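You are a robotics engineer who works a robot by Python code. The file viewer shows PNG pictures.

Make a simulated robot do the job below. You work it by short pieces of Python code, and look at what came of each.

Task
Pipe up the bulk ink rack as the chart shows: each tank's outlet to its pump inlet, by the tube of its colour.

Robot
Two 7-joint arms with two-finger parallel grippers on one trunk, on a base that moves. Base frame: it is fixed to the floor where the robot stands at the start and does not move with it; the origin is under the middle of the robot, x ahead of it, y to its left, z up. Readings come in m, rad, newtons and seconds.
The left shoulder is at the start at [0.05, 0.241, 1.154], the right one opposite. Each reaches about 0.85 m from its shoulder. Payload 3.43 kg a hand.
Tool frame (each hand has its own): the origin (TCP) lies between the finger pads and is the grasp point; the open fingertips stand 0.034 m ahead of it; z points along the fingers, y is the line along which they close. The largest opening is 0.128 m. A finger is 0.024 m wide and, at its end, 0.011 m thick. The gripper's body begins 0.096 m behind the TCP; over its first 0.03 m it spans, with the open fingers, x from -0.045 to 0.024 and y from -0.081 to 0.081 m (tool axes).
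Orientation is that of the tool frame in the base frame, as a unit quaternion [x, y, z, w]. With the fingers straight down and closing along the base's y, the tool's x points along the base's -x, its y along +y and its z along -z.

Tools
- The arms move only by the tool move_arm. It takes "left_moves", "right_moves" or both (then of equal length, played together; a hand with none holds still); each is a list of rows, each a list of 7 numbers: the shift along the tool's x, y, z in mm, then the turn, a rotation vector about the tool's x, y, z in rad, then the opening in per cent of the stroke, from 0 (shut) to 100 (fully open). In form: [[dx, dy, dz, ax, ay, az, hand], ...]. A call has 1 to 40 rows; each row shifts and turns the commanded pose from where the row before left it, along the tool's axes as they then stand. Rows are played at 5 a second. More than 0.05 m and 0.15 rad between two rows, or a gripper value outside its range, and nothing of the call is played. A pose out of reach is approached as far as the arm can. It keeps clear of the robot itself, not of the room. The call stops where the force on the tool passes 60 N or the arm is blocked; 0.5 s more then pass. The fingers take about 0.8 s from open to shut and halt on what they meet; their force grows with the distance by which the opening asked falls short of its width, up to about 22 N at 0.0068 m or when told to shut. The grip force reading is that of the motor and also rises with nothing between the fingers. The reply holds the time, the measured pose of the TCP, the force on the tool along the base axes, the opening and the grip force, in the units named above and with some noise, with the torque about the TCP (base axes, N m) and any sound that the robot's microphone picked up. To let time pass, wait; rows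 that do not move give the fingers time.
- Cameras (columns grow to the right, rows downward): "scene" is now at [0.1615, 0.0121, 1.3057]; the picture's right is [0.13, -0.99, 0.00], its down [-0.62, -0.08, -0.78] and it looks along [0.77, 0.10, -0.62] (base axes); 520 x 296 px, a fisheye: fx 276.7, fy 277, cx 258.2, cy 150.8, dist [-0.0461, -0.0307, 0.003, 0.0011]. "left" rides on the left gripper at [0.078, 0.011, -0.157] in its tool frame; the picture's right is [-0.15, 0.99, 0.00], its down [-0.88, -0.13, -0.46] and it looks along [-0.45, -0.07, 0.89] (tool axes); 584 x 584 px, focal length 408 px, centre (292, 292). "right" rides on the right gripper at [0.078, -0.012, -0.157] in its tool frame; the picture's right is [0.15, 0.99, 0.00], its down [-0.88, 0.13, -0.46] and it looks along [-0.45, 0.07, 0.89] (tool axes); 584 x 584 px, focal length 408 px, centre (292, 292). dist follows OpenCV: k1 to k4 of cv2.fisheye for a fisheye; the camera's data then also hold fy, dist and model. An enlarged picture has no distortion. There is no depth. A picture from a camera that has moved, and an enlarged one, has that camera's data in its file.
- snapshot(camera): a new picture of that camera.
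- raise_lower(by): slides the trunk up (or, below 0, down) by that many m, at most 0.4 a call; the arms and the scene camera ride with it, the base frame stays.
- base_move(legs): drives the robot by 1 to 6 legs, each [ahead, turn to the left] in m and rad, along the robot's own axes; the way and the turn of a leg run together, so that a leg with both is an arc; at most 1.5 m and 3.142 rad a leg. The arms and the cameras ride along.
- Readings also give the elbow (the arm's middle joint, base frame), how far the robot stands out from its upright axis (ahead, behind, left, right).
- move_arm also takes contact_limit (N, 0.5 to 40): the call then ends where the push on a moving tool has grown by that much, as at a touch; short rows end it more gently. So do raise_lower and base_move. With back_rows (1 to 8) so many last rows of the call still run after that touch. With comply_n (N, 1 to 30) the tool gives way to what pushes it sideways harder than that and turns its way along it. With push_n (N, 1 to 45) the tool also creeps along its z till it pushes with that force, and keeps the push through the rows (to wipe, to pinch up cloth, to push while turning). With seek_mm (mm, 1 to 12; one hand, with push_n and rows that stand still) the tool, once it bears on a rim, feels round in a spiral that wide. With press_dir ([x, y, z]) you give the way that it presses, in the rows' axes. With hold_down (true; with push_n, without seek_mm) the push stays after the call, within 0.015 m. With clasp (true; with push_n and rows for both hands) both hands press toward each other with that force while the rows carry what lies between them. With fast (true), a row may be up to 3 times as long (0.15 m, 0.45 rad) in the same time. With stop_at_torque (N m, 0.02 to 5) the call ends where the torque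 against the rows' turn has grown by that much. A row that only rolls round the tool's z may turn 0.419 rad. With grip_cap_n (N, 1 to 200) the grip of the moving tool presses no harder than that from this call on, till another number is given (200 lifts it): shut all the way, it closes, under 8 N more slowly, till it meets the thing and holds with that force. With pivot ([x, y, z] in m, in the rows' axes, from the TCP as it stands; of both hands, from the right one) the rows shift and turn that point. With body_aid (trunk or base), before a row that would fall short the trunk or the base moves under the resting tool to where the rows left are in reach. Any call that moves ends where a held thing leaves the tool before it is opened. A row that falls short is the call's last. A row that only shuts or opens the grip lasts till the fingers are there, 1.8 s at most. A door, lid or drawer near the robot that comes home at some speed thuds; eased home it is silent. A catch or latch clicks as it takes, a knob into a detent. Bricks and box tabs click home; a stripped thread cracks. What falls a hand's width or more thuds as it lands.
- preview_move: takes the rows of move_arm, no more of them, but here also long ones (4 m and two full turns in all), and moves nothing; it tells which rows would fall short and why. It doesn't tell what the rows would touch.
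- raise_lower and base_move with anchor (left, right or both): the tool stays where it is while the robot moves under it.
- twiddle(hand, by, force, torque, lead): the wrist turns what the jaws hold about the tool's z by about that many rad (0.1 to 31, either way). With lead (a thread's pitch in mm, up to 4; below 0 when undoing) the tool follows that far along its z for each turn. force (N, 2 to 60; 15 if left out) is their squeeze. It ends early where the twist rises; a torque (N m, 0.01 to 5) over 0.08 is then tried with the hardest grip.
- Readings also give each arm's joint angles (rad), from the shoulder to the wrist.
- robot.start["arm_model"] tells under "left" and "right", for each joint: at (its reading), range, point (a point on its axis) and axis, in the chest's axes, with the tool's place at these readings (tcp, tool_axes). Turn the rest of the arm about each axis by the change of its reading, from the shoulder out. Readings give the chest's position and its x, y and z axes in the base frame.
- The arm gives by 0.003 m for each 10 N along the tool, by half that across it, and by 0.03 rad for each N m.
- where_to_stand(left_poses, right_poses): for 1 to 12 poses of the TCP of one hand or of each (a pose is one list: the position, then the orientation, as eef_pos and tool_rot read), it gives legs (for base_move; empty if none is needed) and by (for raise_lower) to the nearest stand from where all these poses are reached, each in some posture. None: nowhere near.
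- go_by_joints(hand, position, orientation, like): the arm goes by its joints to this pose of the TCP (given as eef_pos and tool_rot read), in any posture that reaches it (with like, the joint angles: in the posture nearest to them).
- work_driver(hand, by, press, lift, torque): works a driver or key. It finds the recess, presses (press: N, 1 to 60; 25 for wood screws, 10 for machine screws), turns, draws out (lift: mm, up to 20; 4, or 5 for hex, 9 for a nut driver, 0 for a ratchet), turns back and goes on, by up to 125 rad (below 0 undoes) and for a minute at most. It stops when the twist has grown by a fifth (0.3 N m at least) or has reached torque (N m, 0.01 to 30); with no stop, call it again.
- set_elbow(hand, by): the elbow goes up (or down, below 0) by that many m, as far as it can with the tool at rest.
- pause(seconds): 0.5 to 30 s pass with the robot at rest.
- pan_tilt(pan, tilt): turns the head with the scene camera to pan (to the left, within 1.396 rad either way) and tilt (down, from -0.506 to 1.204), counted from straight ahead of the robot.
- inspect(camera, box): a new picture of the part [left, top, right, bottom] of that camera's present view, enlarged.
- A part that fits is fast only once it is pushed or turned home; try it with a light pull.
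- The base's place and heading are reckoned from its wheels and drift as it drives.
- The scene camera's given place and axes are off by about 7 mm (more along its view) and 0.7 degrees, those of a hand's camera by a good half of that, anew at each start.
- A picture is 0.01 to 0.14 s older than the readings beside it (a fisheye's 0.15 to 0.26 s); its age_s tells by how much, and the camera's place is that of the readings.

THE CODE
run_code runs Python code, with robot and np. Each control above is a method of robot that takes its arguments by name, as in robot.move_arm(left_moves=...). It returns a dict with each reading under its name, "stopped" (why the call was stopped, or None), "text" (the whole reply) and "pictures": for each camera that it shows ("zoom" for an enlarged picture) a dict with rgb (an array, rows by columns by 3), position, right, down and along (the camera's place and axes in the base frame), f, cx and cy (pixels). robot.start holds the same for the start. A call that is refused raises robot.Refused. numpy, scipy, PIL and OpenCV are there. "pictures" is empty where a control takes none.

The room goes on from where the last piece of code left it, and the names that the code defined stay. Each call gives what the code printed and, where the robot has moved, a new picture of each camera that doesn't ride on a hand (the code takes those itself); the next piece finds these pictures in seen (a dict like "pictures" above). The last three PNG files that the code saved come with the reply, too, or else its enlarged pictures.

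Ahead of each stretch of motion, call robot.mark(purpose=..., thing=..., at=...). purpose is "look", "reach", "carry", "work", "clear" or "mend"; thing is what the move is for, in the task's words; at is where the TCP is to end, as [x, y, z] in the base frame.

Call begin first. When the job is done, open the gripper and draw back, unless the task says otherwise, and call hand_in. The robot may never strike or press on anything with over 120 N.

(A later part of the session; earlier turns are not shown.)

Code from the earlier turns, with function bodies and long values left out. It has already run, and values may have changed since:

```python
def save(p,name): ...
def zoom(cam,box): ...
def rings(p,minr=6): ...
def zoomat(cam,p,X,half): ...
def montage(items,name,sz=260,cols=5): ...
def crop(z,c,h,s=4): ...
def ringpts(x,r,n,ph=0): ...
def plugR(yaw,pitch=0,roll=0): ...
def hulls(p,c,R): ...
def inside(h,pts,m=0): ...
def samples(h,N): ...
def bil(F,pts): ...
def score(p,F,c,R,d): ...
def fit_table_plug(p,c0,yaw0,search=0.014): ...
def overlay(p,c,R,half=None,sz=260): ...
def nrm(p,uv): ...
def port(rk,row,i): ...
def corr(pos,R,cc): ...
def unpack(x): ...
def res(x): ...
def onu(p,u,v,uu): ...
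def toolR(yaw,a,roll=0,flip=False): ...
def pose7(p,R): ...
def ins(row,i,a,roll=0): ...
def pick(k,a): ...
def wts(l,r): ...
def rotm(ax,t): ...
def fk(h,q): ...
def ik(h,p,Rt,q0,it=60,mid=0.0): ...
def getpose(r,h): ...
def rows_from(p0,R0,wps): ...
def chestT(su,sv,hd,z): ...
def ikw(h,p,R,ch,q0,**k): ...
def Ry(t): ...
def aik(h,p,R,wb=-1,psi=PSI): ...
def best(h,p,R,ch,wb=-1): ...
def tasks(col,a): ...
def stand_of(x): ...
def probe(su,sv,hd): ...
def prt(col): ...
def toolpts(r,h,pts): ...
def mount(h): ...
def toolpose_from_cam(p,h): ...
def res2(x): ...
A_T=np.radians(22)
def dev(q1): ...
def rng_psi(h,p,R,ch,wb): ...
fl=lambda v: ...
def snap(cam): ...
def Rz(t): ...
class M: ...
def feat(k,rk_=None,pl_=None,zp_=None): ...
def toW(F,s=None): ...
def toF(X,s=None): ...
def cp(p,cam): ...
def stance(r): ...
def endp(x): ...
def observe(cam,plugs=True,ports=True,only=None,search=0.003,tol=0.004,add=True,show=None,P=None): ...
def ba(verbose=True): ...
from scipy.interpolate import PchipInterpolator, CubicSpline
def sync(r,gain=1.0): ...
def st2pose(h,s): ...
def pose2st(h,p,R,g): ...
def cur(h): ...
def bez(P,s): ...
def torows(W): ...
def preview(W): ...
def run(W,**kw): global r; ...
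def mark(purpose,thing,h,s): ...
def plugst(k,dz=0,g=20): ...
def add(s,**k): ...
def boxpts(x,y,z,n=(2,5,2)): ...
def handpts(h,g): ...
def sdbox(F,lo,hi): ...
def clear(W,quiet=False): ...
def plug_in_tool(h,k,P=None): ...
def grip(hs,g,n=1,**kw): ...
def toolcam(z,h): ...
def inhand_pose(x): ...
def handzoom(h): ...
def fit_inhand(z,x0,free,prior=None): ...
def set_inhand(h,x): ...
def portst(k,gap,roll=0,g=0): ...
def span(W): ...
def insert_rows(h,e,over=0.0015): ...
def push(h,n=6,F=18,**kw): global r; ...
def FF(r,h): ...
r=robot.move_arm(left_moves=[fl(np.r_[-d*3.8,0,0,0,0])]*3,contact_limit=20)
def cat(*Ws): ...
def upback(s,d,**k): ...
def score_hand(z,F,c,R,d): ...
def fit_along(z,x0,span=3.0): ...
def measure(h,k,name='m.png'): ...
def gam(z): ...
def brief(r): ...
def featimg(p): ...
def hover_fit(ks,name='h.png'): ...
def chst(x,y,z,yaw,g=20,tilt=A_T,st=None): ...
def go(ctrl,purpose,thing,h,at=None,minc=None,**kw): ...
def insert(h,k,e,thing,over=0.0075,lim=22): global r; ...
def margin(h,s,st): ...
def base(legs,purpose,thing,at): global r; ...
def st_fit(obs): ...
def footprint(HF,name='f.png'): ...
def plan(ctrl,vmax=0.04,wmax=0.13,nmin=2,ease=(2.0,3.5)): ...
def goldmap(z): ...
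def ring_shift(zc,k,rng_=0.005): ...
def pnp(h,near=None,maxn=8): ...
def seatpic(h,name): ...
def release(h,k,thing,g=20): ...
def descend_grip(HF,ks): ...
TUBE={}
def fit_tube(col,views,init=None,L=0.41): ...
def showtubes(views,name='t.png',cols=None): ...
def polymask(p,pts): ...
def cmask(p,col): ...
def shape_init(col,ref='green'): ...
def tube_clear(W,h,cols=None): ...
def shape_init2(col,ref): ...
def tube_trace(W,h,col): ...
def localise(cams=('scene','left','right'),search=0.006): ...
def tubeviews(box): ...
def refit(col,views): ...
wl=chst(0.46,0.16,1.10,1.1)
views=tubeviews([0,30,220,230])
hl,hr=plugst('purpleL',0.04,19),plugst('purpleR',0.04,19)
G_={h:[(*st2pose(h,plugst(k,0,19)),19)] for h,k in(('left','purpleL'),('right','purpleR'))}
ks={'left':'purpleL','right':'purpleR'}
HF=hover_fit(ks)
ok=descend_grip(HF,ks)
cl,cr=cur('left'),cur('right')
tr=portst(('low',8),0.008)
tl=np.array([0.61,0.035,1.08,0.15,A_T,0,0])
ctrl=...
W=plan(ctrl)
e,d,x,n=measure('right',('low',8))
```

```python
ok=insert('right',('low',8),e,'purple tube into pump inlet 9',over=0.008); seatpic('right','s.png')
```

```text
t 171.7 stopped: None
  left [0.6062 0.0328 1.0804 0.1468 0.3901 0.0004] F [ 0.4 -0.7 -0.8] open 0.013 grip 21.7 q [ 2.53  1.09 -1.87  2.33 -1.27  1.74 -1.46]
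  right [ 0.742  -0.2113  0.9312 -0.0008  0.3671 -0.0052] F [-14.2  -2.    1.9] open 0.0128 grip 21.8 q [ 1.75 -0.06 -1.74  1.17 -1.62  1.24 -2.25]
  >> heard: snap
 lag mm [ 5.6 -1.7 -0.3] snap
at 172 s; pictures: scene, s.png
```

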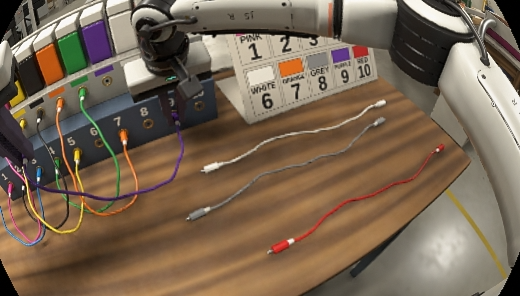

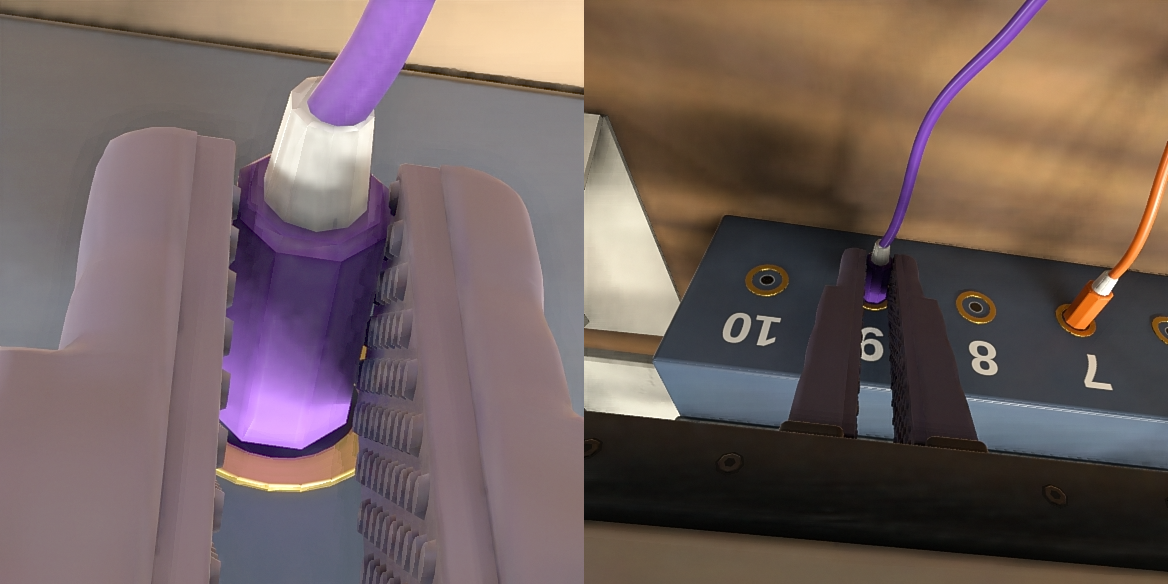

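```python
release('right',('low',8),'purple tube')
cl,cr=cur('left'),cur('right'); tl=portst(('up',6),0.008); hr=plugst('whiteR',0.04,19)
ctrl={'right':[upback(cr,0.13),np.r_[0.62,-0.36,1.06,-0.5,A_T,0,20],add(hr,z=0.10,v=0.05,u=-0.01,yaw=0.3),add(hr,z=0.05),hr],'left':[cl,add(cl,u=0.05,v=-0.07,z=0.0,yaw=-0.1),add(tl,u=-0.06,v=0.0,z=0.015),tl,tl]}
W=plan(ctrl); tube_clear(W,'left',('orange','green'))
go(ctrl,'carry','purple tube','left',portst(('up',6),-0.009))
e,d,x,n=measure('left',('up',6))
```

```text
t 172.4 stopped: None
  left [0.6106 0.0338 1.0793 0.1468 0.3882 0.0007] F [-0.8  0.7  0. ] open 0.013 grip 22.3 q [ 2.53  1.09 -1.87  2.33 -1.27  1.74 -1.46]
  right [ 0.7413 -0.2127  0.9309 -0.0012  0.3843  0.0014] F [ 0.2  0.5 -0.7] open 0.0256 grip 0.1 q [ 1.76 -0.05 -1.74  1.2  -1.64  1.23 -2.22]
tubes left {'green': '22 mm (row 13/18 at [ 0.724 -0.055  1.02 ])'}
preview: 18 rows; every row is in reach
clear mm {'left': {'table': 143, 'low': 39, 'up': 20, 'tank': 47, 'chart': 1000, 'plugs': 33}, 'right': {'table': 41, 'low': 6, 'up': 56, 'tank': 83, 'chart': 70, 'plugs': 6}, 'hands': 100}
t 176.6 stopped: None
  left [ 0.7725 -0.0993  1.0298  0.0054  0.3846  0.0042] F [-0.2  0.5 -0.3] open 0.013 grip 22.2 q [ 2.16  0.64 -1.97  1.69 -1.49  1.42 -1.78]
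  right [ 0.6255 -0.6871  0.9272 -1.5694  0.3889 -0.0008] F [0.2 0.7 0.1] open 0.0244 grip 0.0 q [ 1.79  0.56 -1.94  1.04 -1.67  1.48 -1.48]
 pnp left ['u7~0.6 0.5', 'u6~0.5 0.5', 'u8 0.2', 'l7~0.5 0.7', 'u5~0.8 0.3', 'u9 0.2', 'l6~0.7 0.5', 'l8 0.8'] [-0.5 -1.  -1.7  0.9  0.3  0.2]
 in hand [-0.7   0.2   0.68  0.    0.  ] was [-0.6   0.2   0.68  0.    0.  ] 26
 tip - port (u,v,z) mm [-9.18 -0.34 -0.33] axis [ 1.      0.0046 -0.0007]
at 177 s; pictures: scene, m.png
```

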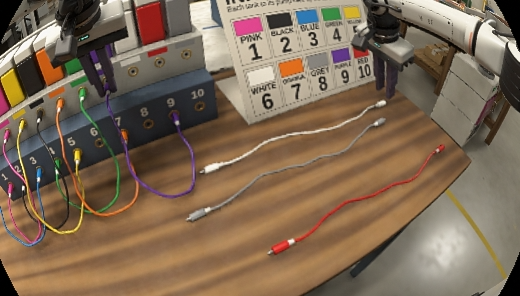

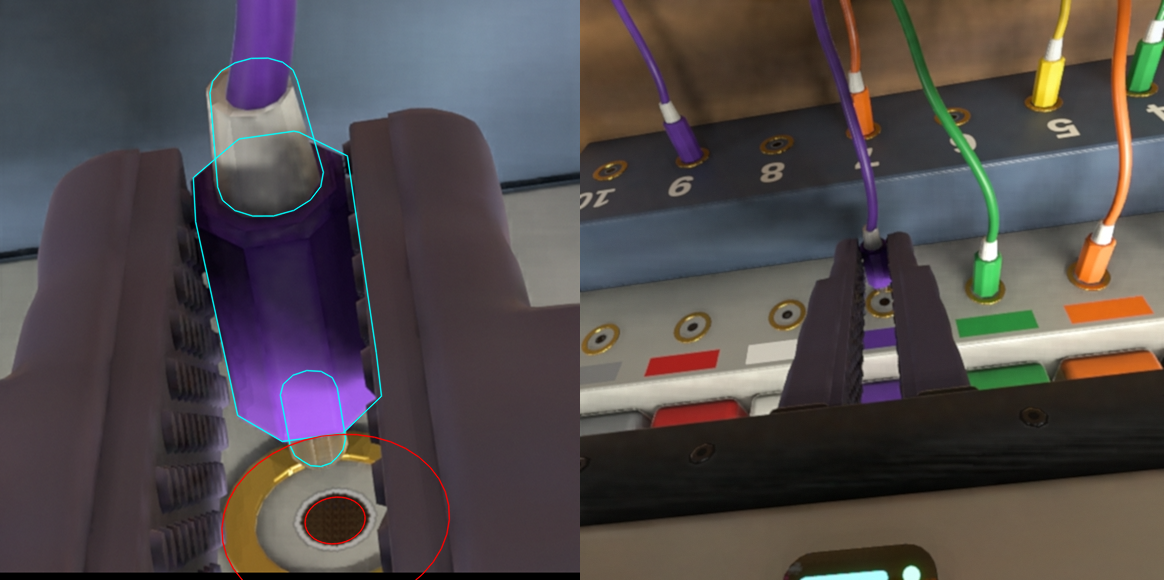

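```python
ok=insert('left',('up',6),e,'purple tube into the purple tank outlet',over=0.008); seatpic('left','s.png')
views=tubeviews([70,70,240,230]); print(fit_tube('purple',views,shape_init2('purple','orange')).round(3)); showtubes(views,cols=('green','orange','purple'))
G_={'left':[(*st2pose('left',plugst('whiteL',dz,19)),19) for dz in(0.1,0.07,0.04,0.02,0)]}; tube_trace(G_,'left','purple')
```

```text
t 178.2 stopped: None
  left [ 0.7912 -0.1012  1.031  -0.0013  0.3679  0.003 ] F [-15.3   3.3   2.9] open 0.013 grip 21.9 q [ 2.13  0.63 -1.96  1.59 -1.48  1.41 -1.87]
  right [ 0.6235 -0.688   0.9277 -1.5756  0.3877  0.0048] F [ 0.3 -0.7 -0.3] open 0.0244 grip 0.1 q [ 1.79  0.56 -1.94  1.04 -1.67  1.49 -1.47]
  >> heard: snap
 lag mm [ 7.7  1.2 -0.7] snap
[[ 0.768 -0.101  1.03 ]
 [ 0.727 -0.098  1.021]
 [ 0.691 -0.106  0.998]
 [ 0.656 -0.102  0.974]
 [ 0.621 -0.108  0.95 ]
 [ 0.592 -0.131  0.929]
 [ 0.58  -0.169  0.916]
 [ 0.604 -0.199  0.925]
 [ 0.639 -0.211  0.945]
 [ 0.679 -0.206  0.94 ]
 [ 0.718 -0.213  0.93 ]]
at 178 s; pictures: scene, s.png, t.png
```

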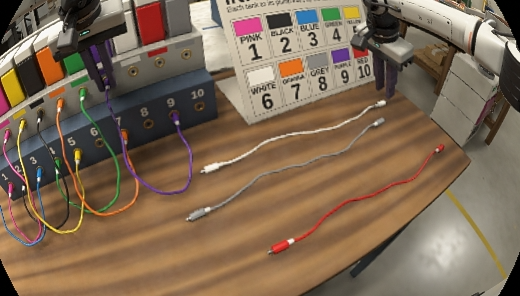

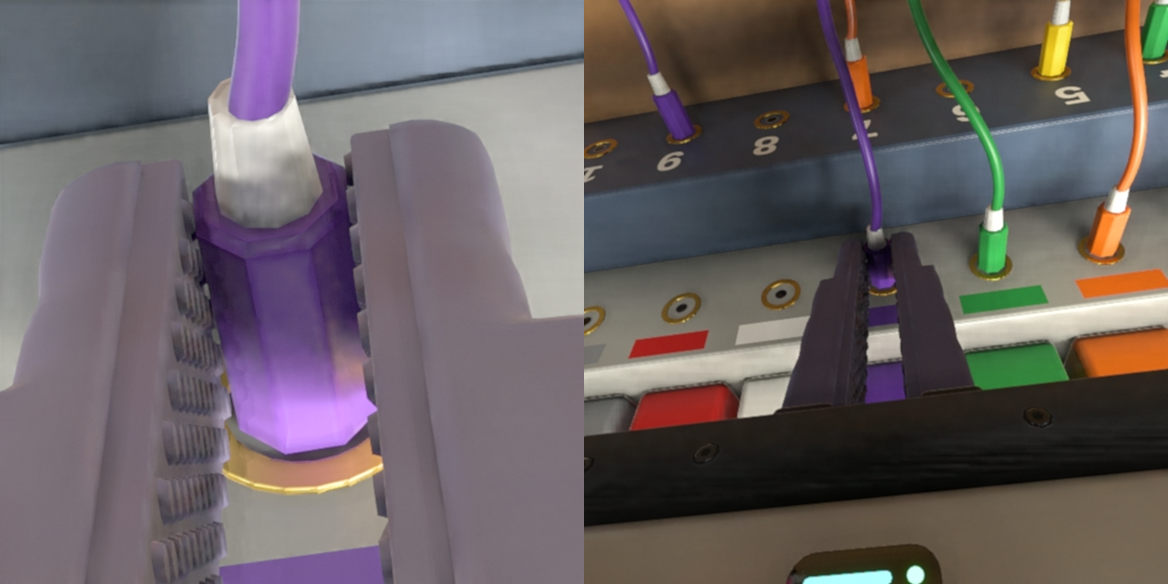

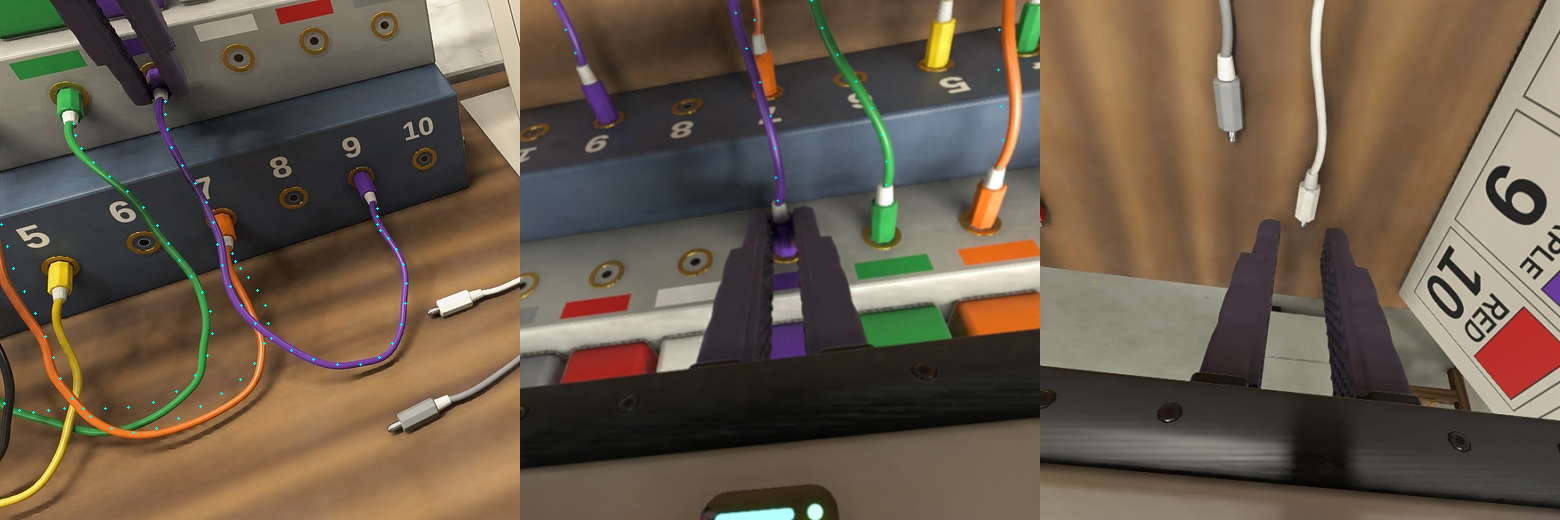

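```python
release('left',('up',6),'purple tube')
cl=cur('left'); hl=plugst('whiteL',0.04,19)
ctrl={'left':[upback(cl,0.08),np.r_[0.66,-0.20,1.11,0.8,A_T,0,20],add(hl,z=0.12,v=-0.015,yaw=-0.1),add(hl,z=0.04,v=-0.01),hl]}
W=plan(ctrl); tube_clear(W,'left',('purple','green'))
go(ctrl,'reach','white tube','left',plugst('whiteL'))
ks={'left':'whiteL','right':'whiteR'}; HF=hover_fit(ks); footprint(HF); save(snap('left'),'a.png')
```

```text
t 179.1 stopped: None
  left [ 0.7914 -0.1012  1.0309 -0.0011  0.3804  0.0018] F [-0.6  0.2 -0.1] open 0.0257 grip 0.0 q [ 2.13  0.64 -1.96  1.62 -1.49  1.41 -1.85]
  right [ 0.6261 -0.6872  0.9272 -1.5767  0.3872 -0.0007] F [-0.1  0.1 -0.4] open 0.0244 grip 0.0 q [ 1.79  0.56 -1.94  1.04 -1.67  1.49 -1.47]
tubes left {'purple': '5 mm (row 1/17 at [ 0.768 -0.101  1.03 ])'}
preview: 17 rows; every row is in reach
clear mm {'left': {'table': 41, 'low': 48, 'up': 7, 'tank': 34, 'chart': 89, 'plugs': 5}, 'hands': 86}
t 182.9 stopped: None
  left [ 0.625  -0.2416  0.9254  1.5811  0.3862  0.0006] F [-0.4 -0.4 -0.8] open 0.0242 grip 0.1 q [ 1.92 -0.16 -2.11  1.03 -1.02  1.67 -0.18]
  right [ 0.6261 -0.6872  0.9269 -1.5767  0.3872 -0.0007] F [-0.7  0.1 -0.7] open 0.0244 grip 0.1 q [ 1.78  0.56 -1.94  1.04 -1.67  1.48 -1.47]
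left whiteL plug-model mm [-0.  -0.7  0. ] 0.003 score 41 cam-cmd [-1.  -0.8 -2.1  2.  -0.6  0.5]
right whiteR plug-model mm [1.2 0.2 0. ] 0.006 score 43 cam-cmd [-0.1 -0.1  0.7 -1.6 -0.5 -0.2]
at 183 s; pictures: scene, h.png, f.png, a.png
```

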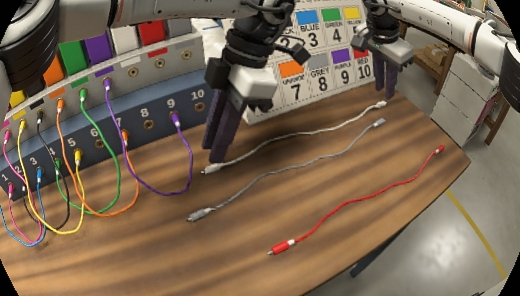

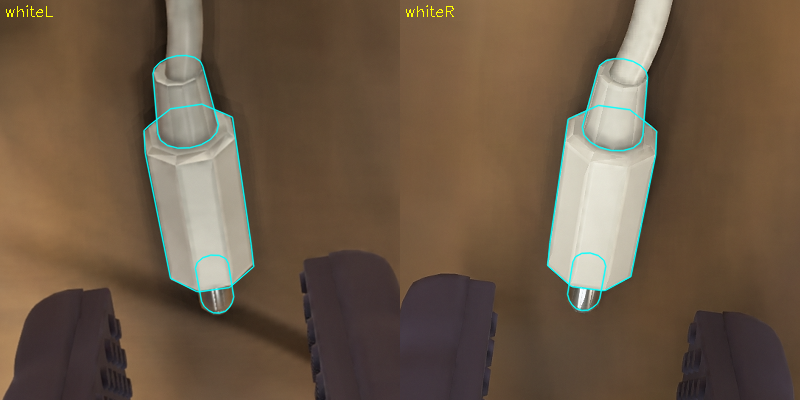

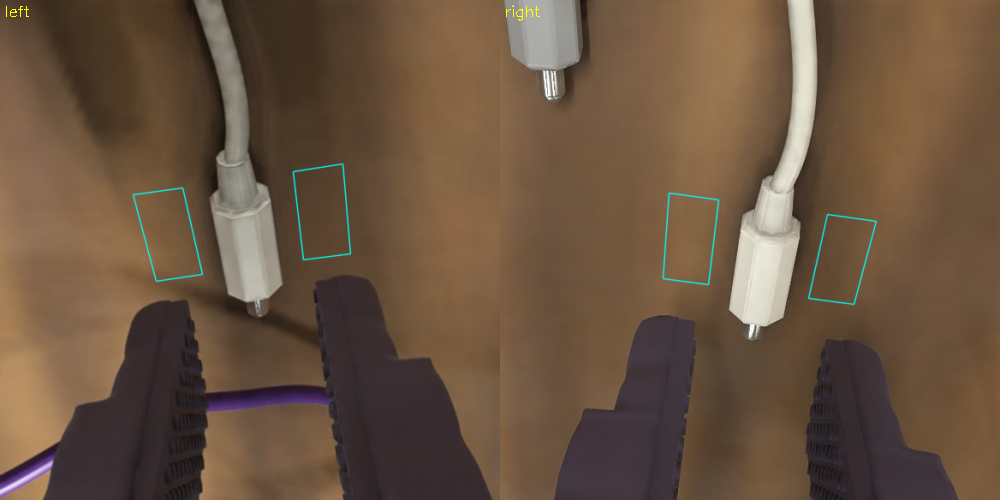

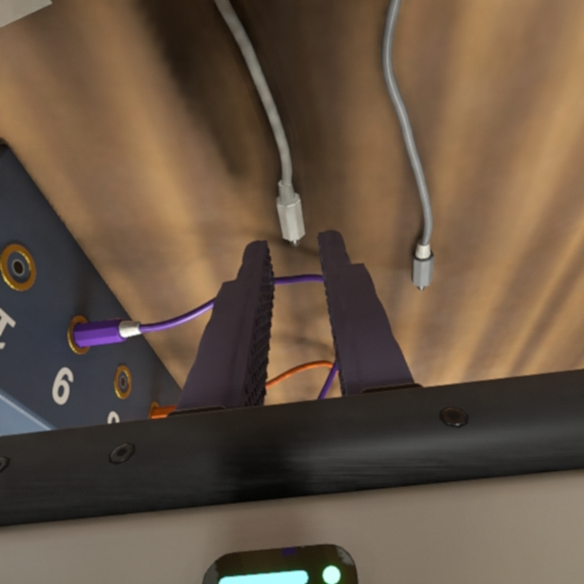

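```python
views2=[views[0],cp(snap('left'),'left')]
print(refit('purple',views2).round(3)); print(refit('green',[views[0],views[1]]).round(3)); print(refit('orange',[views[0],views[1],views2[1]]).round(3)); showtubes([views[0],views[1],views2[1]],cols=('green','orange','purple'))
G_={'left':[(*st2pose('left',plugst('whiteL',dz,19)),19) for dz in(0.04,0.02,0)]}; tube_trace(G_,'left','purple')
```

```text
[[ 0.768 -0.101  1.03 ]
 [ 0.729 -0.096  1.011]
 [ 0.693 -0.103  0.984]
 [ 0.657 -0.1    0.959]
 [ 0.623 -0.11   0.934]
 [ 0.609 -0.131  0.903]
 [ 0.614 -0.16   0.872]
 [ 0.614 -0.191  0.888]
 [ 0.643 -0.209  0.906]
 [ 0.681 -0.212  0.919]
 [ 0.718 -0.213  0.93 ]]
[[ 0.768 -0.045  1.03 ]
 [ 0.73  -0.05   1.02 ]
 [ 0.705 -0.067  0.993]
 [ 0.672 -0.077  0.971]
 [ 0.639 -0.08   0.947]
 [ 0.61  -0.061  0.926]
 [ 0.601 -0.023  0.916]
 [ 0.617  0.014  0.915]
 [ 0.646  0.042  0.91 ]
 [ 0.678  0.066  0.921]
 [ 0.718  0.067  0.93 ]]
[[ 0.768  0.011  1.03 ]
 [ 0.738  0.022  1.   ]
 [ 0.714  0.028  0.96 ]
 [ 0.69   0.029  0.918]
 [ 0.665  0.027  0.88 ]
 [ 0.644  0.     0.851]
 [ 0.629 -0.037  0.861]
 [ 0.615 -0.071  0.882]
 [ 0.635 -0.101  0.901]
 [ 0.676 -0.098  0.917]
 [ 0.718 -0.101  0.93 ]]
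at 183 s; pictures: t.png
```

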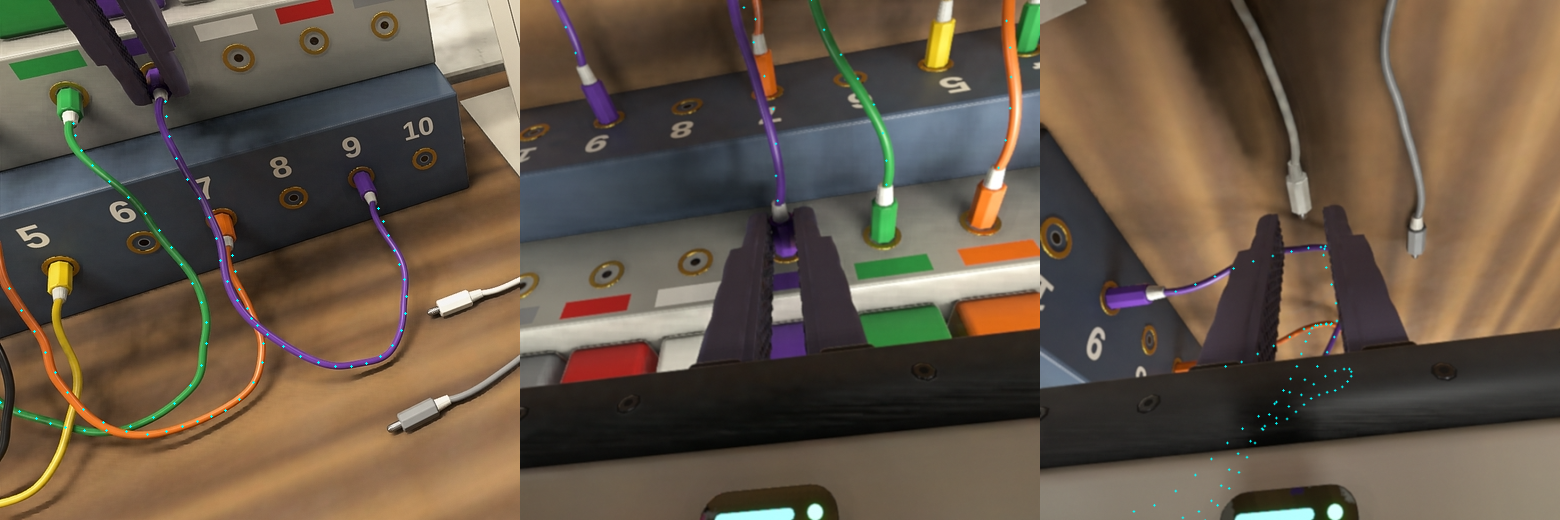

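```python
def settube(col,pts):
    TUBE[col]=CubicSpline(np.linspace(0,1,11),np.array(pts),bc_type=((1,[-.41,0,0]),(1,[.41,0,0])))(np.linspace(0,1,60))
settube('orange',[[.768,.011,1.03],[.728,.013,1.016],[.692,.014,.992],[.662,.014,.962],[.632,.01,.932],[.604,-.015,.908],[.596,-.052,.902],[.606,-.088,.908],[.637,-.105,.915],[.677,-.101,.923],[.718,-.101,.93]])
settube('purple',[[.768,-.101,1.03],[.728,-.097,1.016],[.692,-.104,.99],[.657,-.101,.965],[.622,-.109,.94],[.598,-.131,.915],[.592,-.165,.9],[.612,-.195,.9],[.643,-.209,.908],[.681,-.212,.92],[.718,-.213,.93]])
ok=descend_grip(HF,ks); assert ok
cl,cr=cur('left'),cur('right'); tl=portst(('low',5),0.008); tr=np.array([0.60,-0.29,1.08,-0.15,A_T,0,0])
def S(u,v,z,yaw=0,roll=0,g=0): return np.array([u,v,z,yaw,A_T,roll,g])
ctrl={'left':[add(cl,z=0.18,v=-0.02,u=-0.01),S(0.61,-0.20,1.14,0.9),S(0.64,-0.02,1.14,0.1),S(0.70,-0.01,1.10),S(0.72,-0.018,1.0),add(tl,u=-0.003,v=0.03,z=0.008),tl],
      'right':[add(cr,z=0.18,u=-0.015,v=0.0),S(0.60,-0.56,1.11,-0.9),S(0.59,-0.36,1.10,-0.3),add(tr,v=-0.01),tr,tr,tr]}
W=plan(ctrl); span(W); preview(W); clear(W)
for c_ in('green','orange','purple'): tube_trace(W,'left',c_)
```

```text
t 184.1 stopped: None
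  left [ 0.6254 -0.2432  0.8881  1.5778  0.386  -0.0016] F [-0.5 -0.6  0.1] open 0.0242 grip 0.1 q [ 1.85 -0.17 -2.14  1.02 -1.06  1.61 -0.17]
  right [ 0.6258 -0.6874  0.886  -1.5693  0.3861 -0.0005] F [0.3 0.7 0.2] open 0.0244 grip 0.1 q [ 1.72  0.56 -1.95  1.04 -1.7   1.42 -1.44]
t 184.8 stopped: None
  left [ 0.6254 -0.2433  0.888   1.5778  0.386  -0.0016] F [-0.4 -0.   0.4] open 0.0129 grip 21.4 q [ 1.85 -0.17 -2.14  1.02 -1.06  1.61 -0.17]
  right [ 0.6256 -0.6875  0.886  -1.5702  0.3778  0.0033] F [ 0.3 -0.8 -0.9] open 0.0126 grip 22.2 q [ 1.72  0.56 -1.94  1.04 -1.7   1.41 -1.45]
left in hand [ 1.2   0.2  -0.48  0.    0.  ] 19 z 0.8881 0.8881 0.888
right in hand [-1.3  -0.3   1.27  0.    0.  ] 19 z 0.8866 0.886 0.886
tube span 0.397 0.397 0.31
preview: 20 rows; every row is in reach
clear mm {'left': {'table': 11, 'low': 22, 'up': 72, 'tank': 99, 'chart': 74, 'plugs': 26}, 'right': {'table': 9, 'low': 172, 'up': 192, 'tank': 203, 'chart': 63, 'plugs': 189}, 'hands': 57}
   green row 17 plug at [ 0.717 -0.023  0.972] gap 10 tube in tool mm [-16. -36.   2.]
   green row 18 plug at [ 0.721 -0.03   0.945] gap 7 tube in tool mm [-16. -32. -21.]
   green row 19 plug at [ 0.723 -0.04   0.933] gap -0 tube in tool mm [-14. -25. -30.]
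   green row 20 plug at [ 0.724 -0.045  0.93 ] gap -3 tube in tool mm [ -8. -23. -30.]
   orange row 17 plug at [ 0.717 -0.023  0.972] gap 11 tube in tool mm [-14.  37.  -0.]
at 185 s; pictures: scene, g.png
```

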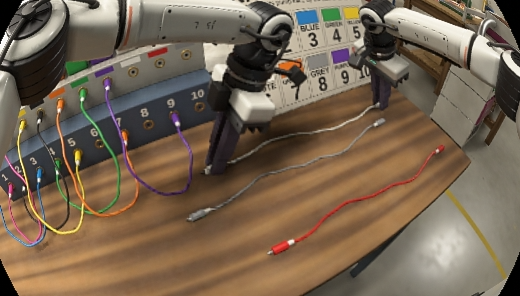

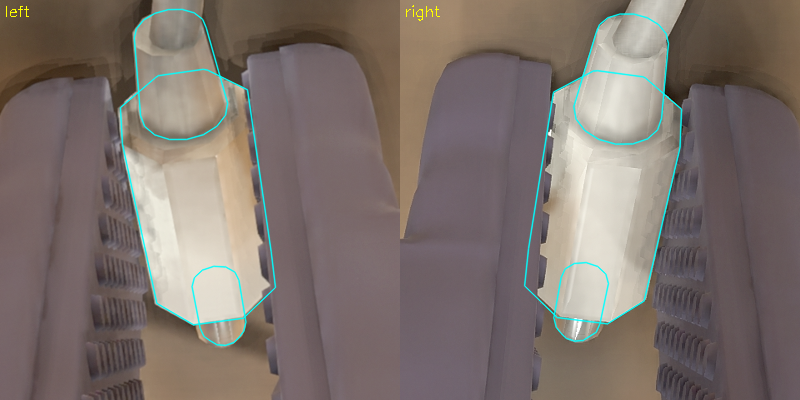

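```python
go(ctrl,'carry','white tube','left',portst(('low',5),-0.009),vmax=0.035,ease=(2.0,5.0))
e,d,x,n=measure('left',('low',5))
```

```text
preview: 22 rows; every row is in reach
clear mm {'left': {'table': 10, 'low': 22, 'up': 72, 'tank': 99, 'chart': 73, 'plugs': 26}, 'right': {'table': 8, 'low': 172, 'up': 192, 'tank': 204, 'chart': 62, 'plugs': 189}, 'hands': 57}
t 189.5 stopped: None
  left [ 0.7247 -0.0443  0.929   0.0003  0.3778 -0.0003] F [ 1.3  0.3 -0.1] open 0.0129 grip 21.5 q [ 2.04  0.88 -2.03  2.06 -1.74  1.34 -1.59]
  right [ 0.599  -0.2906  1.0808 -0.1522  0.3803  0.0023] F [-0.1  0.  -0.1] open 0.0126 grip 22.2 q [ 2.09  0.37 -1.59  1.78 -1.41  1.5  -1.94]
 pnp left ['l6~0.6 1.2', 'l5~0.8 0.4', 'l7~0.6 0.3', 'l4~0.6 0.2', 'l8~0.7 0.3', 'l9~0.8 0.5'] [ 1.  -0.2 -0.1  0.2 -0.  -0.9]
 in hand [ 1.2   0.2  -0.48  0.    0.  ] was [ 1.2   0.2  -0.48  0.    0.  ] 17
 tip - port (u,v,z) mm [-7.57 -0.34 -1.19] axis [ 1.      0.0002 -0.0078]
at 190 s; pictures: scene, m.png
```

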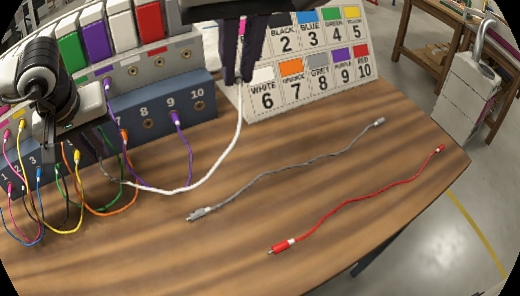

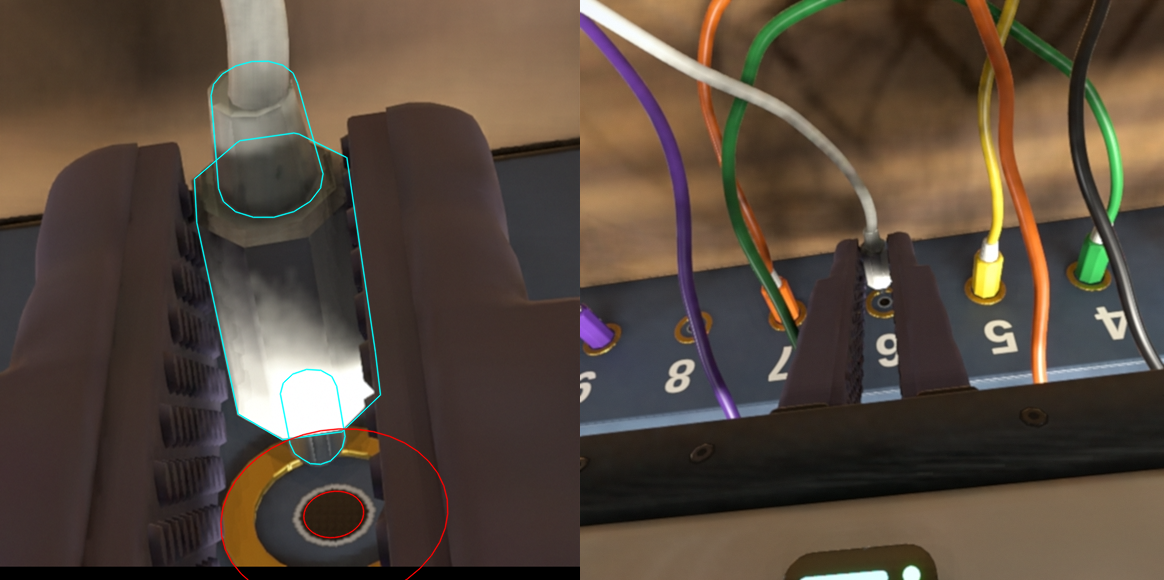

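```python
ok=insert('left',('low',5),e,'white tube into pump inlet 6',over=0.008); seatpic('left','s.png')
st=stance(r); print([ (ro,margin('right',portst(('up',7),-0.017,ro),st)) for ro in(0.15,0.25,0.35)])
```

```text
t 191.1 stopped: None
  left [ 0.7413 -0.0447  0.93   -0.002   0.3656 -0.0007] F [-14.6   3.5   0.9] open 0.0129 grip 21.9 q [ 2.02  0.87 -2.02  1.98 -1.72  1.33 -1.66]
  right [ 0.5985 -0.2895  1.0828 -0.1545  0.3823  0.0006] F [-0.4 -0.3 -0.6] open 0.0126 grip 22.1 q [ 2.09  0.37 -1.59  1.78 -1.41  1.5  -1.94]
  >> heard: snap
 lag mm [6.7 0.3 0.9] snap
[(0.15, 'D 0.599 m 0.04 psi 1.7'), (0.25, 'D 0.593 m 0.13 psi 1.7'), (0.35, 'D 0.587 m 0.20 psi 1.7')]
at 191 s; pictures: scene, s.png
```

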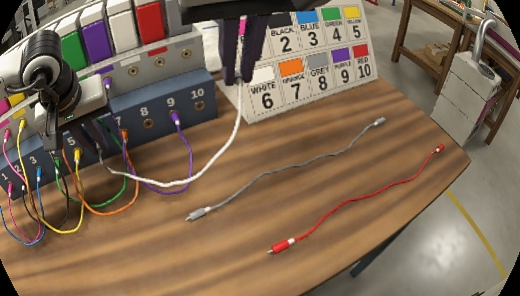

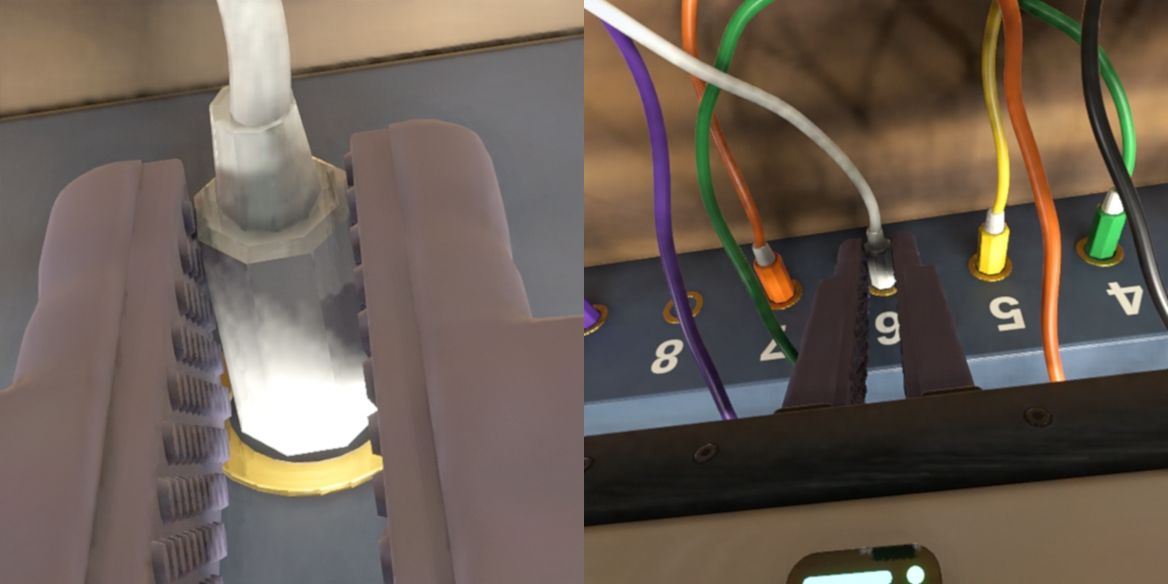

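```python
release('left',('low',5),'white tube',g=17)
cl,cr=cur('left'),cur('right'); tr=portst(('up',7),0.008,0.35); wl=S(0.58,0.05,1.08,0.6,0,19)
ctrl={'left':[upback(cl,0.07,v=0.012),upback(cl,0.15,v=0.02),upback(cl,0.19,v=0.04),wl,wl],'right':[cr,cr,add(cr,u=0.05,v=0.07,yaw=0.1,roll=0.2),add(tr,u=-0.06,z=0.015),tr]}
W=plan(ctrl); tube_clear(W,'left',('orange','green')); tube_clear(W,'right',('purple',))
go(ctrl,'carry','white tube','right',portst(('up',7),-0.009,0.35))
e,d,x,n=measure('right',('up',7))
```

```text
t 192.1 stopped: None
  left [ 0.7409 -0.0451  0.931  -0.0083  0.3796 -0.0029] F [ 0.8 -1.8  0.6] open 0.0219 grip 0.1 q [ 2.02  0.88 -2.02  2.01 -1.74  1.33 -1.65]
  right [ 0.6008 -0.2897  1.0811 -0.1525  0.3822  0.0003] F [ 0.3  0.3 -1.7] open 0.0126 grip 22.3 q [ 2.09  0.37 -1.59  1.78 -1.41  1.5  -1.94]
tubes left {'green': '-10 mm (row 1/12 at [ 0.713 -0.062  1.001])', 'orange': '21 mm (row 1/12 at [0.721 0.013 1.012])'}
tubes right {}
preview: 12 rows; every row is in reach
clear mm {'left': {'table': 53, 'low': 8, 'up': 58, 'tank': 85, 'chart': 1000, 'plugs': 2}, 'right': {'table': 139, 'low': 35, 'up': 20, 'tank': 47, 'chart': 1000, 'plugs': 36}, 'hands': 66}
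t 195.0 stopped: None
  left [ 0.579   0.0515  1.0792  0.6031  0.3851 -0.0027] F [-0.1  0.  -0.4] open 0.0239 grip 0.0 q [ 2.51  0.99 -1.85  2.33 -1.16  1.86 -0.93]
  right [ 0.7727 -0.1539  1.0316 -0.0001  0.3888  0.3472] F [-0.3 -0.7 -0.4] open 0.0126 grip 22.3 q [ 1.78 -0.09 -1.51  0.96 -1.42  1.2  -2.39]
 pnp right ['u8~0.4 0.5', 'u9 0.2', 'u7~0.8 0.5', 'l8 0.2', 'u6~0.7 0.2', 'u10 0.1', 'l7~0.7 0.7', 'l9~0.8 0.7'] [-0.1 -0.7  0.2 -0.2  0.3  0.9]
 in hand [-1.4  -0.3   1.27  0.    0.  ] was [-1.3  -0.3   1.27  0.    0.  ] 19
 tip - port (u,v,z) mm [-8.62  1.67  1.1 ] axis [ 1.     -0.0007  0.0048]
at 195 s; pictures: scene, m.png
```

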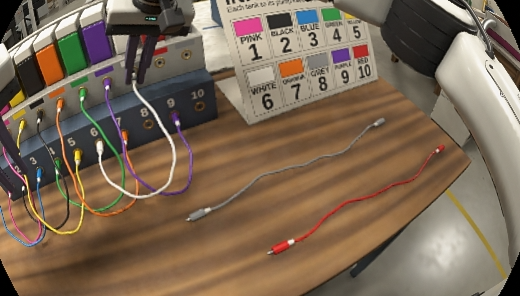

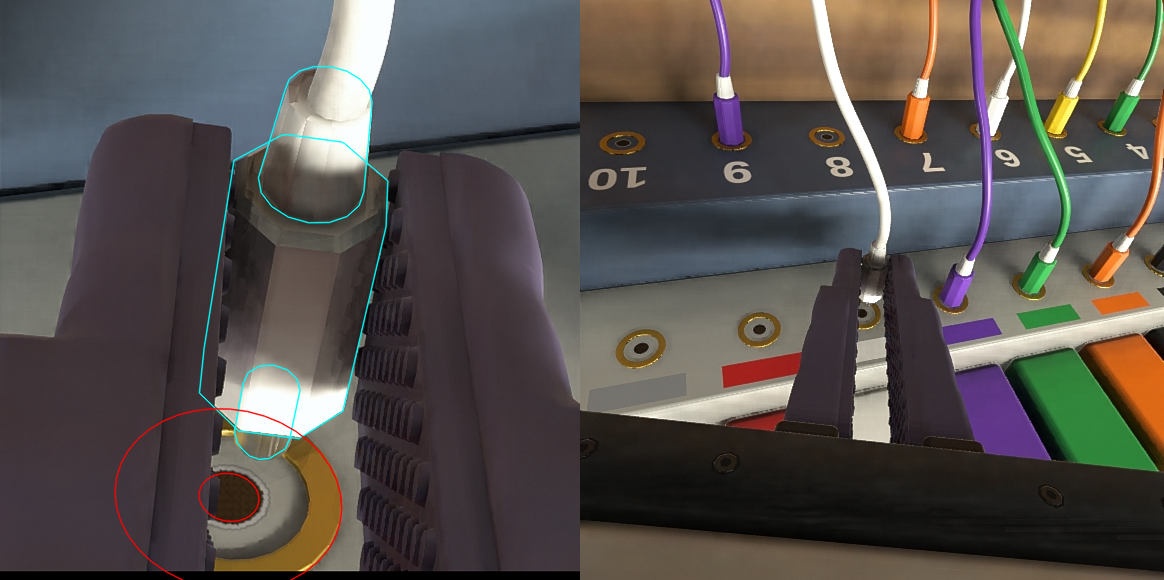

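```python
ok=insert('right',('up',7),e,'white tube into the white tank outlet',over=0.009); seatpic('right','s.png')
```

```text
t 196.6 stopped: None
  left [ 0.577   0.051   1.0805  0.6029  0.3869 -0.0035] F [-0.2  0.2  0.9] open 0.0239 grip 0.1 q [ 2.51  0.99 -1.85  2.33 -1.16  1.86 -0.93]
  right [ 0.7904 -0.1562  1.031   0.0009  0.3621  0.3467] F [-17.8  -3.4   0.5] open 0.0126 grip 21.6 q [ 1.76 -0.2  -1.49  0.71 -1.38  1.26 -2.54]
  >> heard: snap
 lag mm [ 8.9 -1.3 -1.7] snap
at 197 s; pictures: scene, s.png
```

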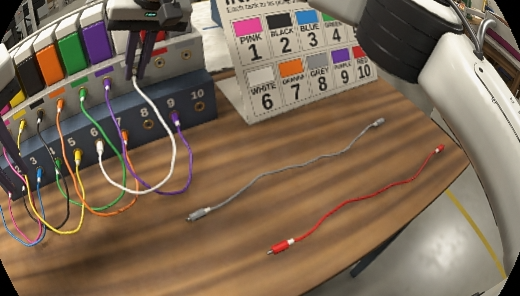

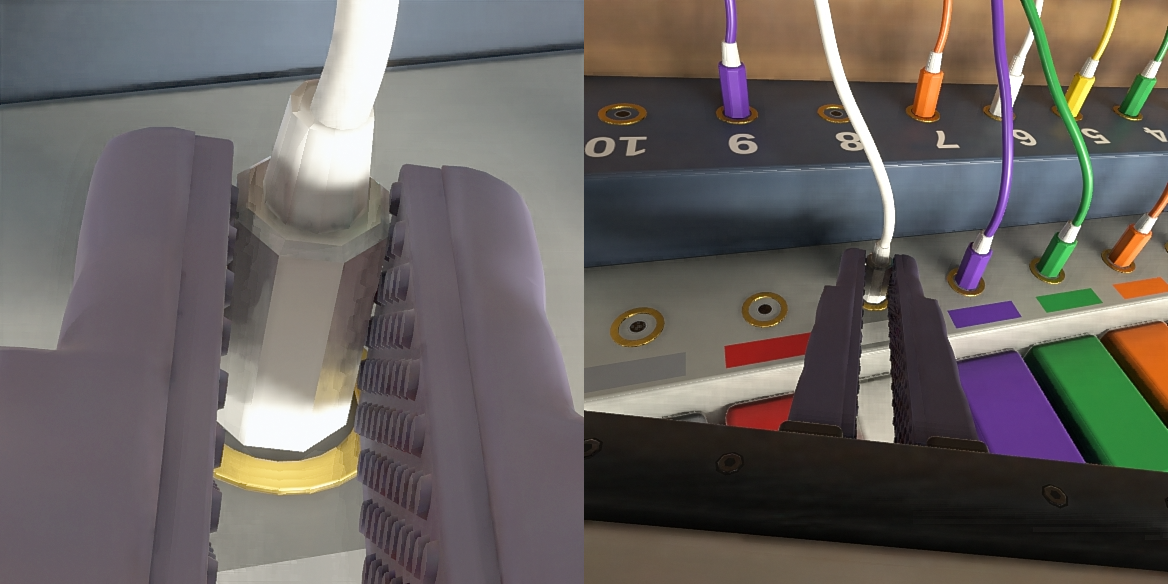

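```python
release('right',('up',7),'white tube')
cl,cr=cur('left'),cur('right'); hl,hr=plugst('redL',0.04,19),plugst('redR',0.04,19)
ctrl={'right':[upback(cr,0.11),S(0.60,-0.40,1.13,-0.5,0.1,20),add(hr,z=0.14,v=0.04,u=0.03,yaw=0.3),add(hr,z=0.05),hr],'left':[cl,S(0.53,-0.05,1.09,1.0,0,19),add(hl,z=0.13,v=0.06,u=0.02,yaw=-0.1),add(hl,z=0.05),hl]}
go(ctrl,'reach','red tube','right',plugst('redR'))
ks={'left':'redL','right':'redR'}; HF=hover_fit(ks); footprint(HF)
```

```text
t 197.9 stopped: None
  left [ 0.5797  0.0525  1.0797  0.6014  0.3835 -0.0016] F [ 0.5 -1.2  0.5] open 0.0239 grip 0.0 q [ 2.51  0.99 -1.85  2.33 -1.16  1.86 -0.93]
  right [ 0.7902 -0.1574  1.0303 -0.003   0.3822  0.35  ] F [-0.6 -0.3  0.1] open 0.0258 grip 0.1 q [ 1.76 -0.15 -1.5   0.81 -1.4   1.22 -2.48]
preview: 21 rows; every row is in reach
clear mm {'left': {'table': 41, 'low': 182, 'up': 204, 'tank': 213, 'chart': 243, 'plugs': 174}, 'right': {'table': 41, 'low': 38, 'up': 7, 'tank': 34, 'chart': 140, 'plugs': 3}, 'hands': 80}
t 203.0 stopped: None
  left [ 0.4329 -0.2778  0.9269  1.5644  0.3842 -0.0032] F [ 1.3 -0.9 -0.2] open 0.0239 grip 0.1 q [ 1.85 -0.3  -1.76  1.35 -1.1   1.73  0.39]
  right [ 0.4383 -0.7243  0.929  -1.5535  0.3863 -0.0008] F [-0.2  0.   0.5] open 0.0236 grip 0.1 q [ 1.95  1.22 -1.96  1.79 -1.83  1.57 -1.41]
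left redL plug-model mm [-0.7  0.2  0. ] -0.0 score 72 cam-cmd [-2.7 -0.7 -0.2 -5.2 -2.2  0.3]
right redR plug-model mm [ 1.1 -0.3  0. ] -0.021 score 72 cam-cmd [ 1.6 -2.6  1.1  1.3 -1.1 -0.3]
at 203 s; pictures: scene, h.png, f.png
```

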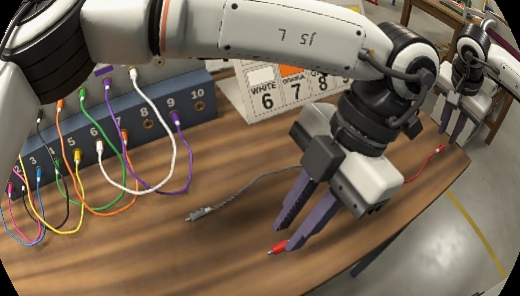

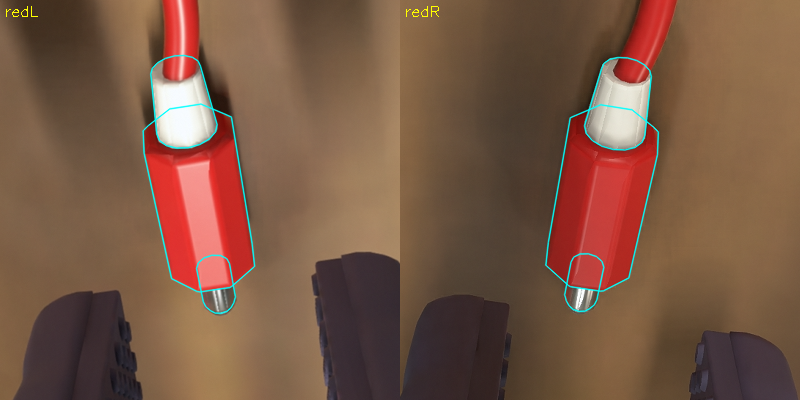

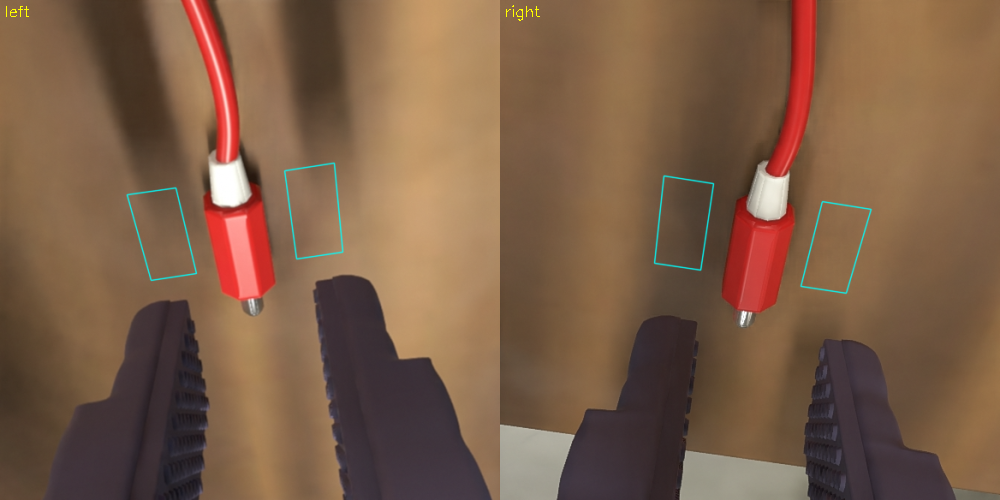

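```python
ok=descend_grip(HF,ks); assert ok
cl,cr=cur('left'),cur('right'); tr=portst(('low',9),0.008); tl=S(0.61,-0.025,1.08,0.15)
ctrl={'left':[add(cl,z=0.15,u=0.01,v=0.0),S(0.52,-0.17,1.10,0.9),add(tl,v=-0.02,u=-0.02,yaw=0.1),tl,tl],'right':[add(cr,z=0.15,u=0.01,v=0.01),S(0.53,-0.54,1.10,-0.8),S(0.63,-0.29,1.03,-0.1),add(tr,u=-0.04,v=-0.005,z=0.01),tr]}
W=plan(ctrl); span(W); tube_clear(W,'right',('purple',))
go(ctrl,'carry','red tube','right',portst(('low',9),-0.009))
e,d,x,n=measure('right',('low',9))
```

```text
t 204.3 stopped: None
  left [ 0.436  -0.2774  0.8871  1.5723  0.3861 -0.0005] F [ 0.5 -0.3 -0.2] open 0.0239 grip 0.1 q [ 1.78 -0.3  -1.83  1.35 -1.14  1.66  0.39]
  right [ 0.4367 -0.7207  0.8862 -1.5638  0.386  -0.0016] F [ 0.5  1.  -0.9] open 0.0236 grip 0.0 q [ 1.87  1.21 -1.98  1.8  -1.88  1.5  -1.34]
t 205.1 stopped: None
  left [ 0.4366 -0.276   0.8868  1.5723  0.3861 -0.0005] F [0.2 0.3 1. ] open 0.0128 grip 22.0 q [ 1.78 -0.3  -1.83  1.35 -1.14  1.66  0.39]
  right [ 0.4367 -0.7207  0.8861 -1.5638  0.386  -0.0016] F [-0.8 -0.5  0.5] open 0.0127 grip 21.8 q [ 1.87  1.21 -1.98  1.8  -1.88  1.5  -1.34]
left in hand [-0.2   0.2   0.29  0.    0.  ] 33 z 0.8879 0.8871 0.8868
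right in hand [ 0.6  -0.3   1.15  0.    0.  ] 40 z 0.8868 0.8862 0.8861
tube span 0.397 0.397 0.305
tubes right {}
preview: 19 rows; every row is in reach
clear mm {'left': {'table': 10, 'low': 165, 'up': 184, 'tank': 210, 'chart': 225, 'plugs': 154}, 'right': {'table': 9, 'low': 21, 'up': 71, 'tank': 98, 'chart': 85, 'plugs': 38}, 'hands': 52}
t 209.3 stopped: None
  left [ 0.6097 -0.0242  1.0801  0.1486  0.3819 -0.0006] F [-0.2 -0.1  0.5] open 0.0128 grip 21.2 q [ 2.31  0.88 -1.69  2.23 -1.29  1.76 -1.32]
  right [ 0.7228 -0.2687  0.933  -0.0005  0.3886  0.0049] F [0.5 0.7 0.9] open 0.0127 grip 21.9 q [ 1.75  0.15 -1.73  1.39 -1.67  1.22 -2.23]
 pnp right ['l10~0.5 0.4', 'l9~0.7 0.2', 'l8 0.1', 'l7~0.4 0.2'] [ 0.5 -0.5 -0.  -1.  -0.1  2.1]
 in hand [ 0.7  -0.3   1.15  0.    0.  ] was [ 0.6  -0.3   1.15  0.    0.  ] 34
 tip - port (u,v,z) mm [-6.73 -0.57  1.98] axis [1.     0.0044 0.0028]
at 209 s; pictures: scene, g.png, m.png
```

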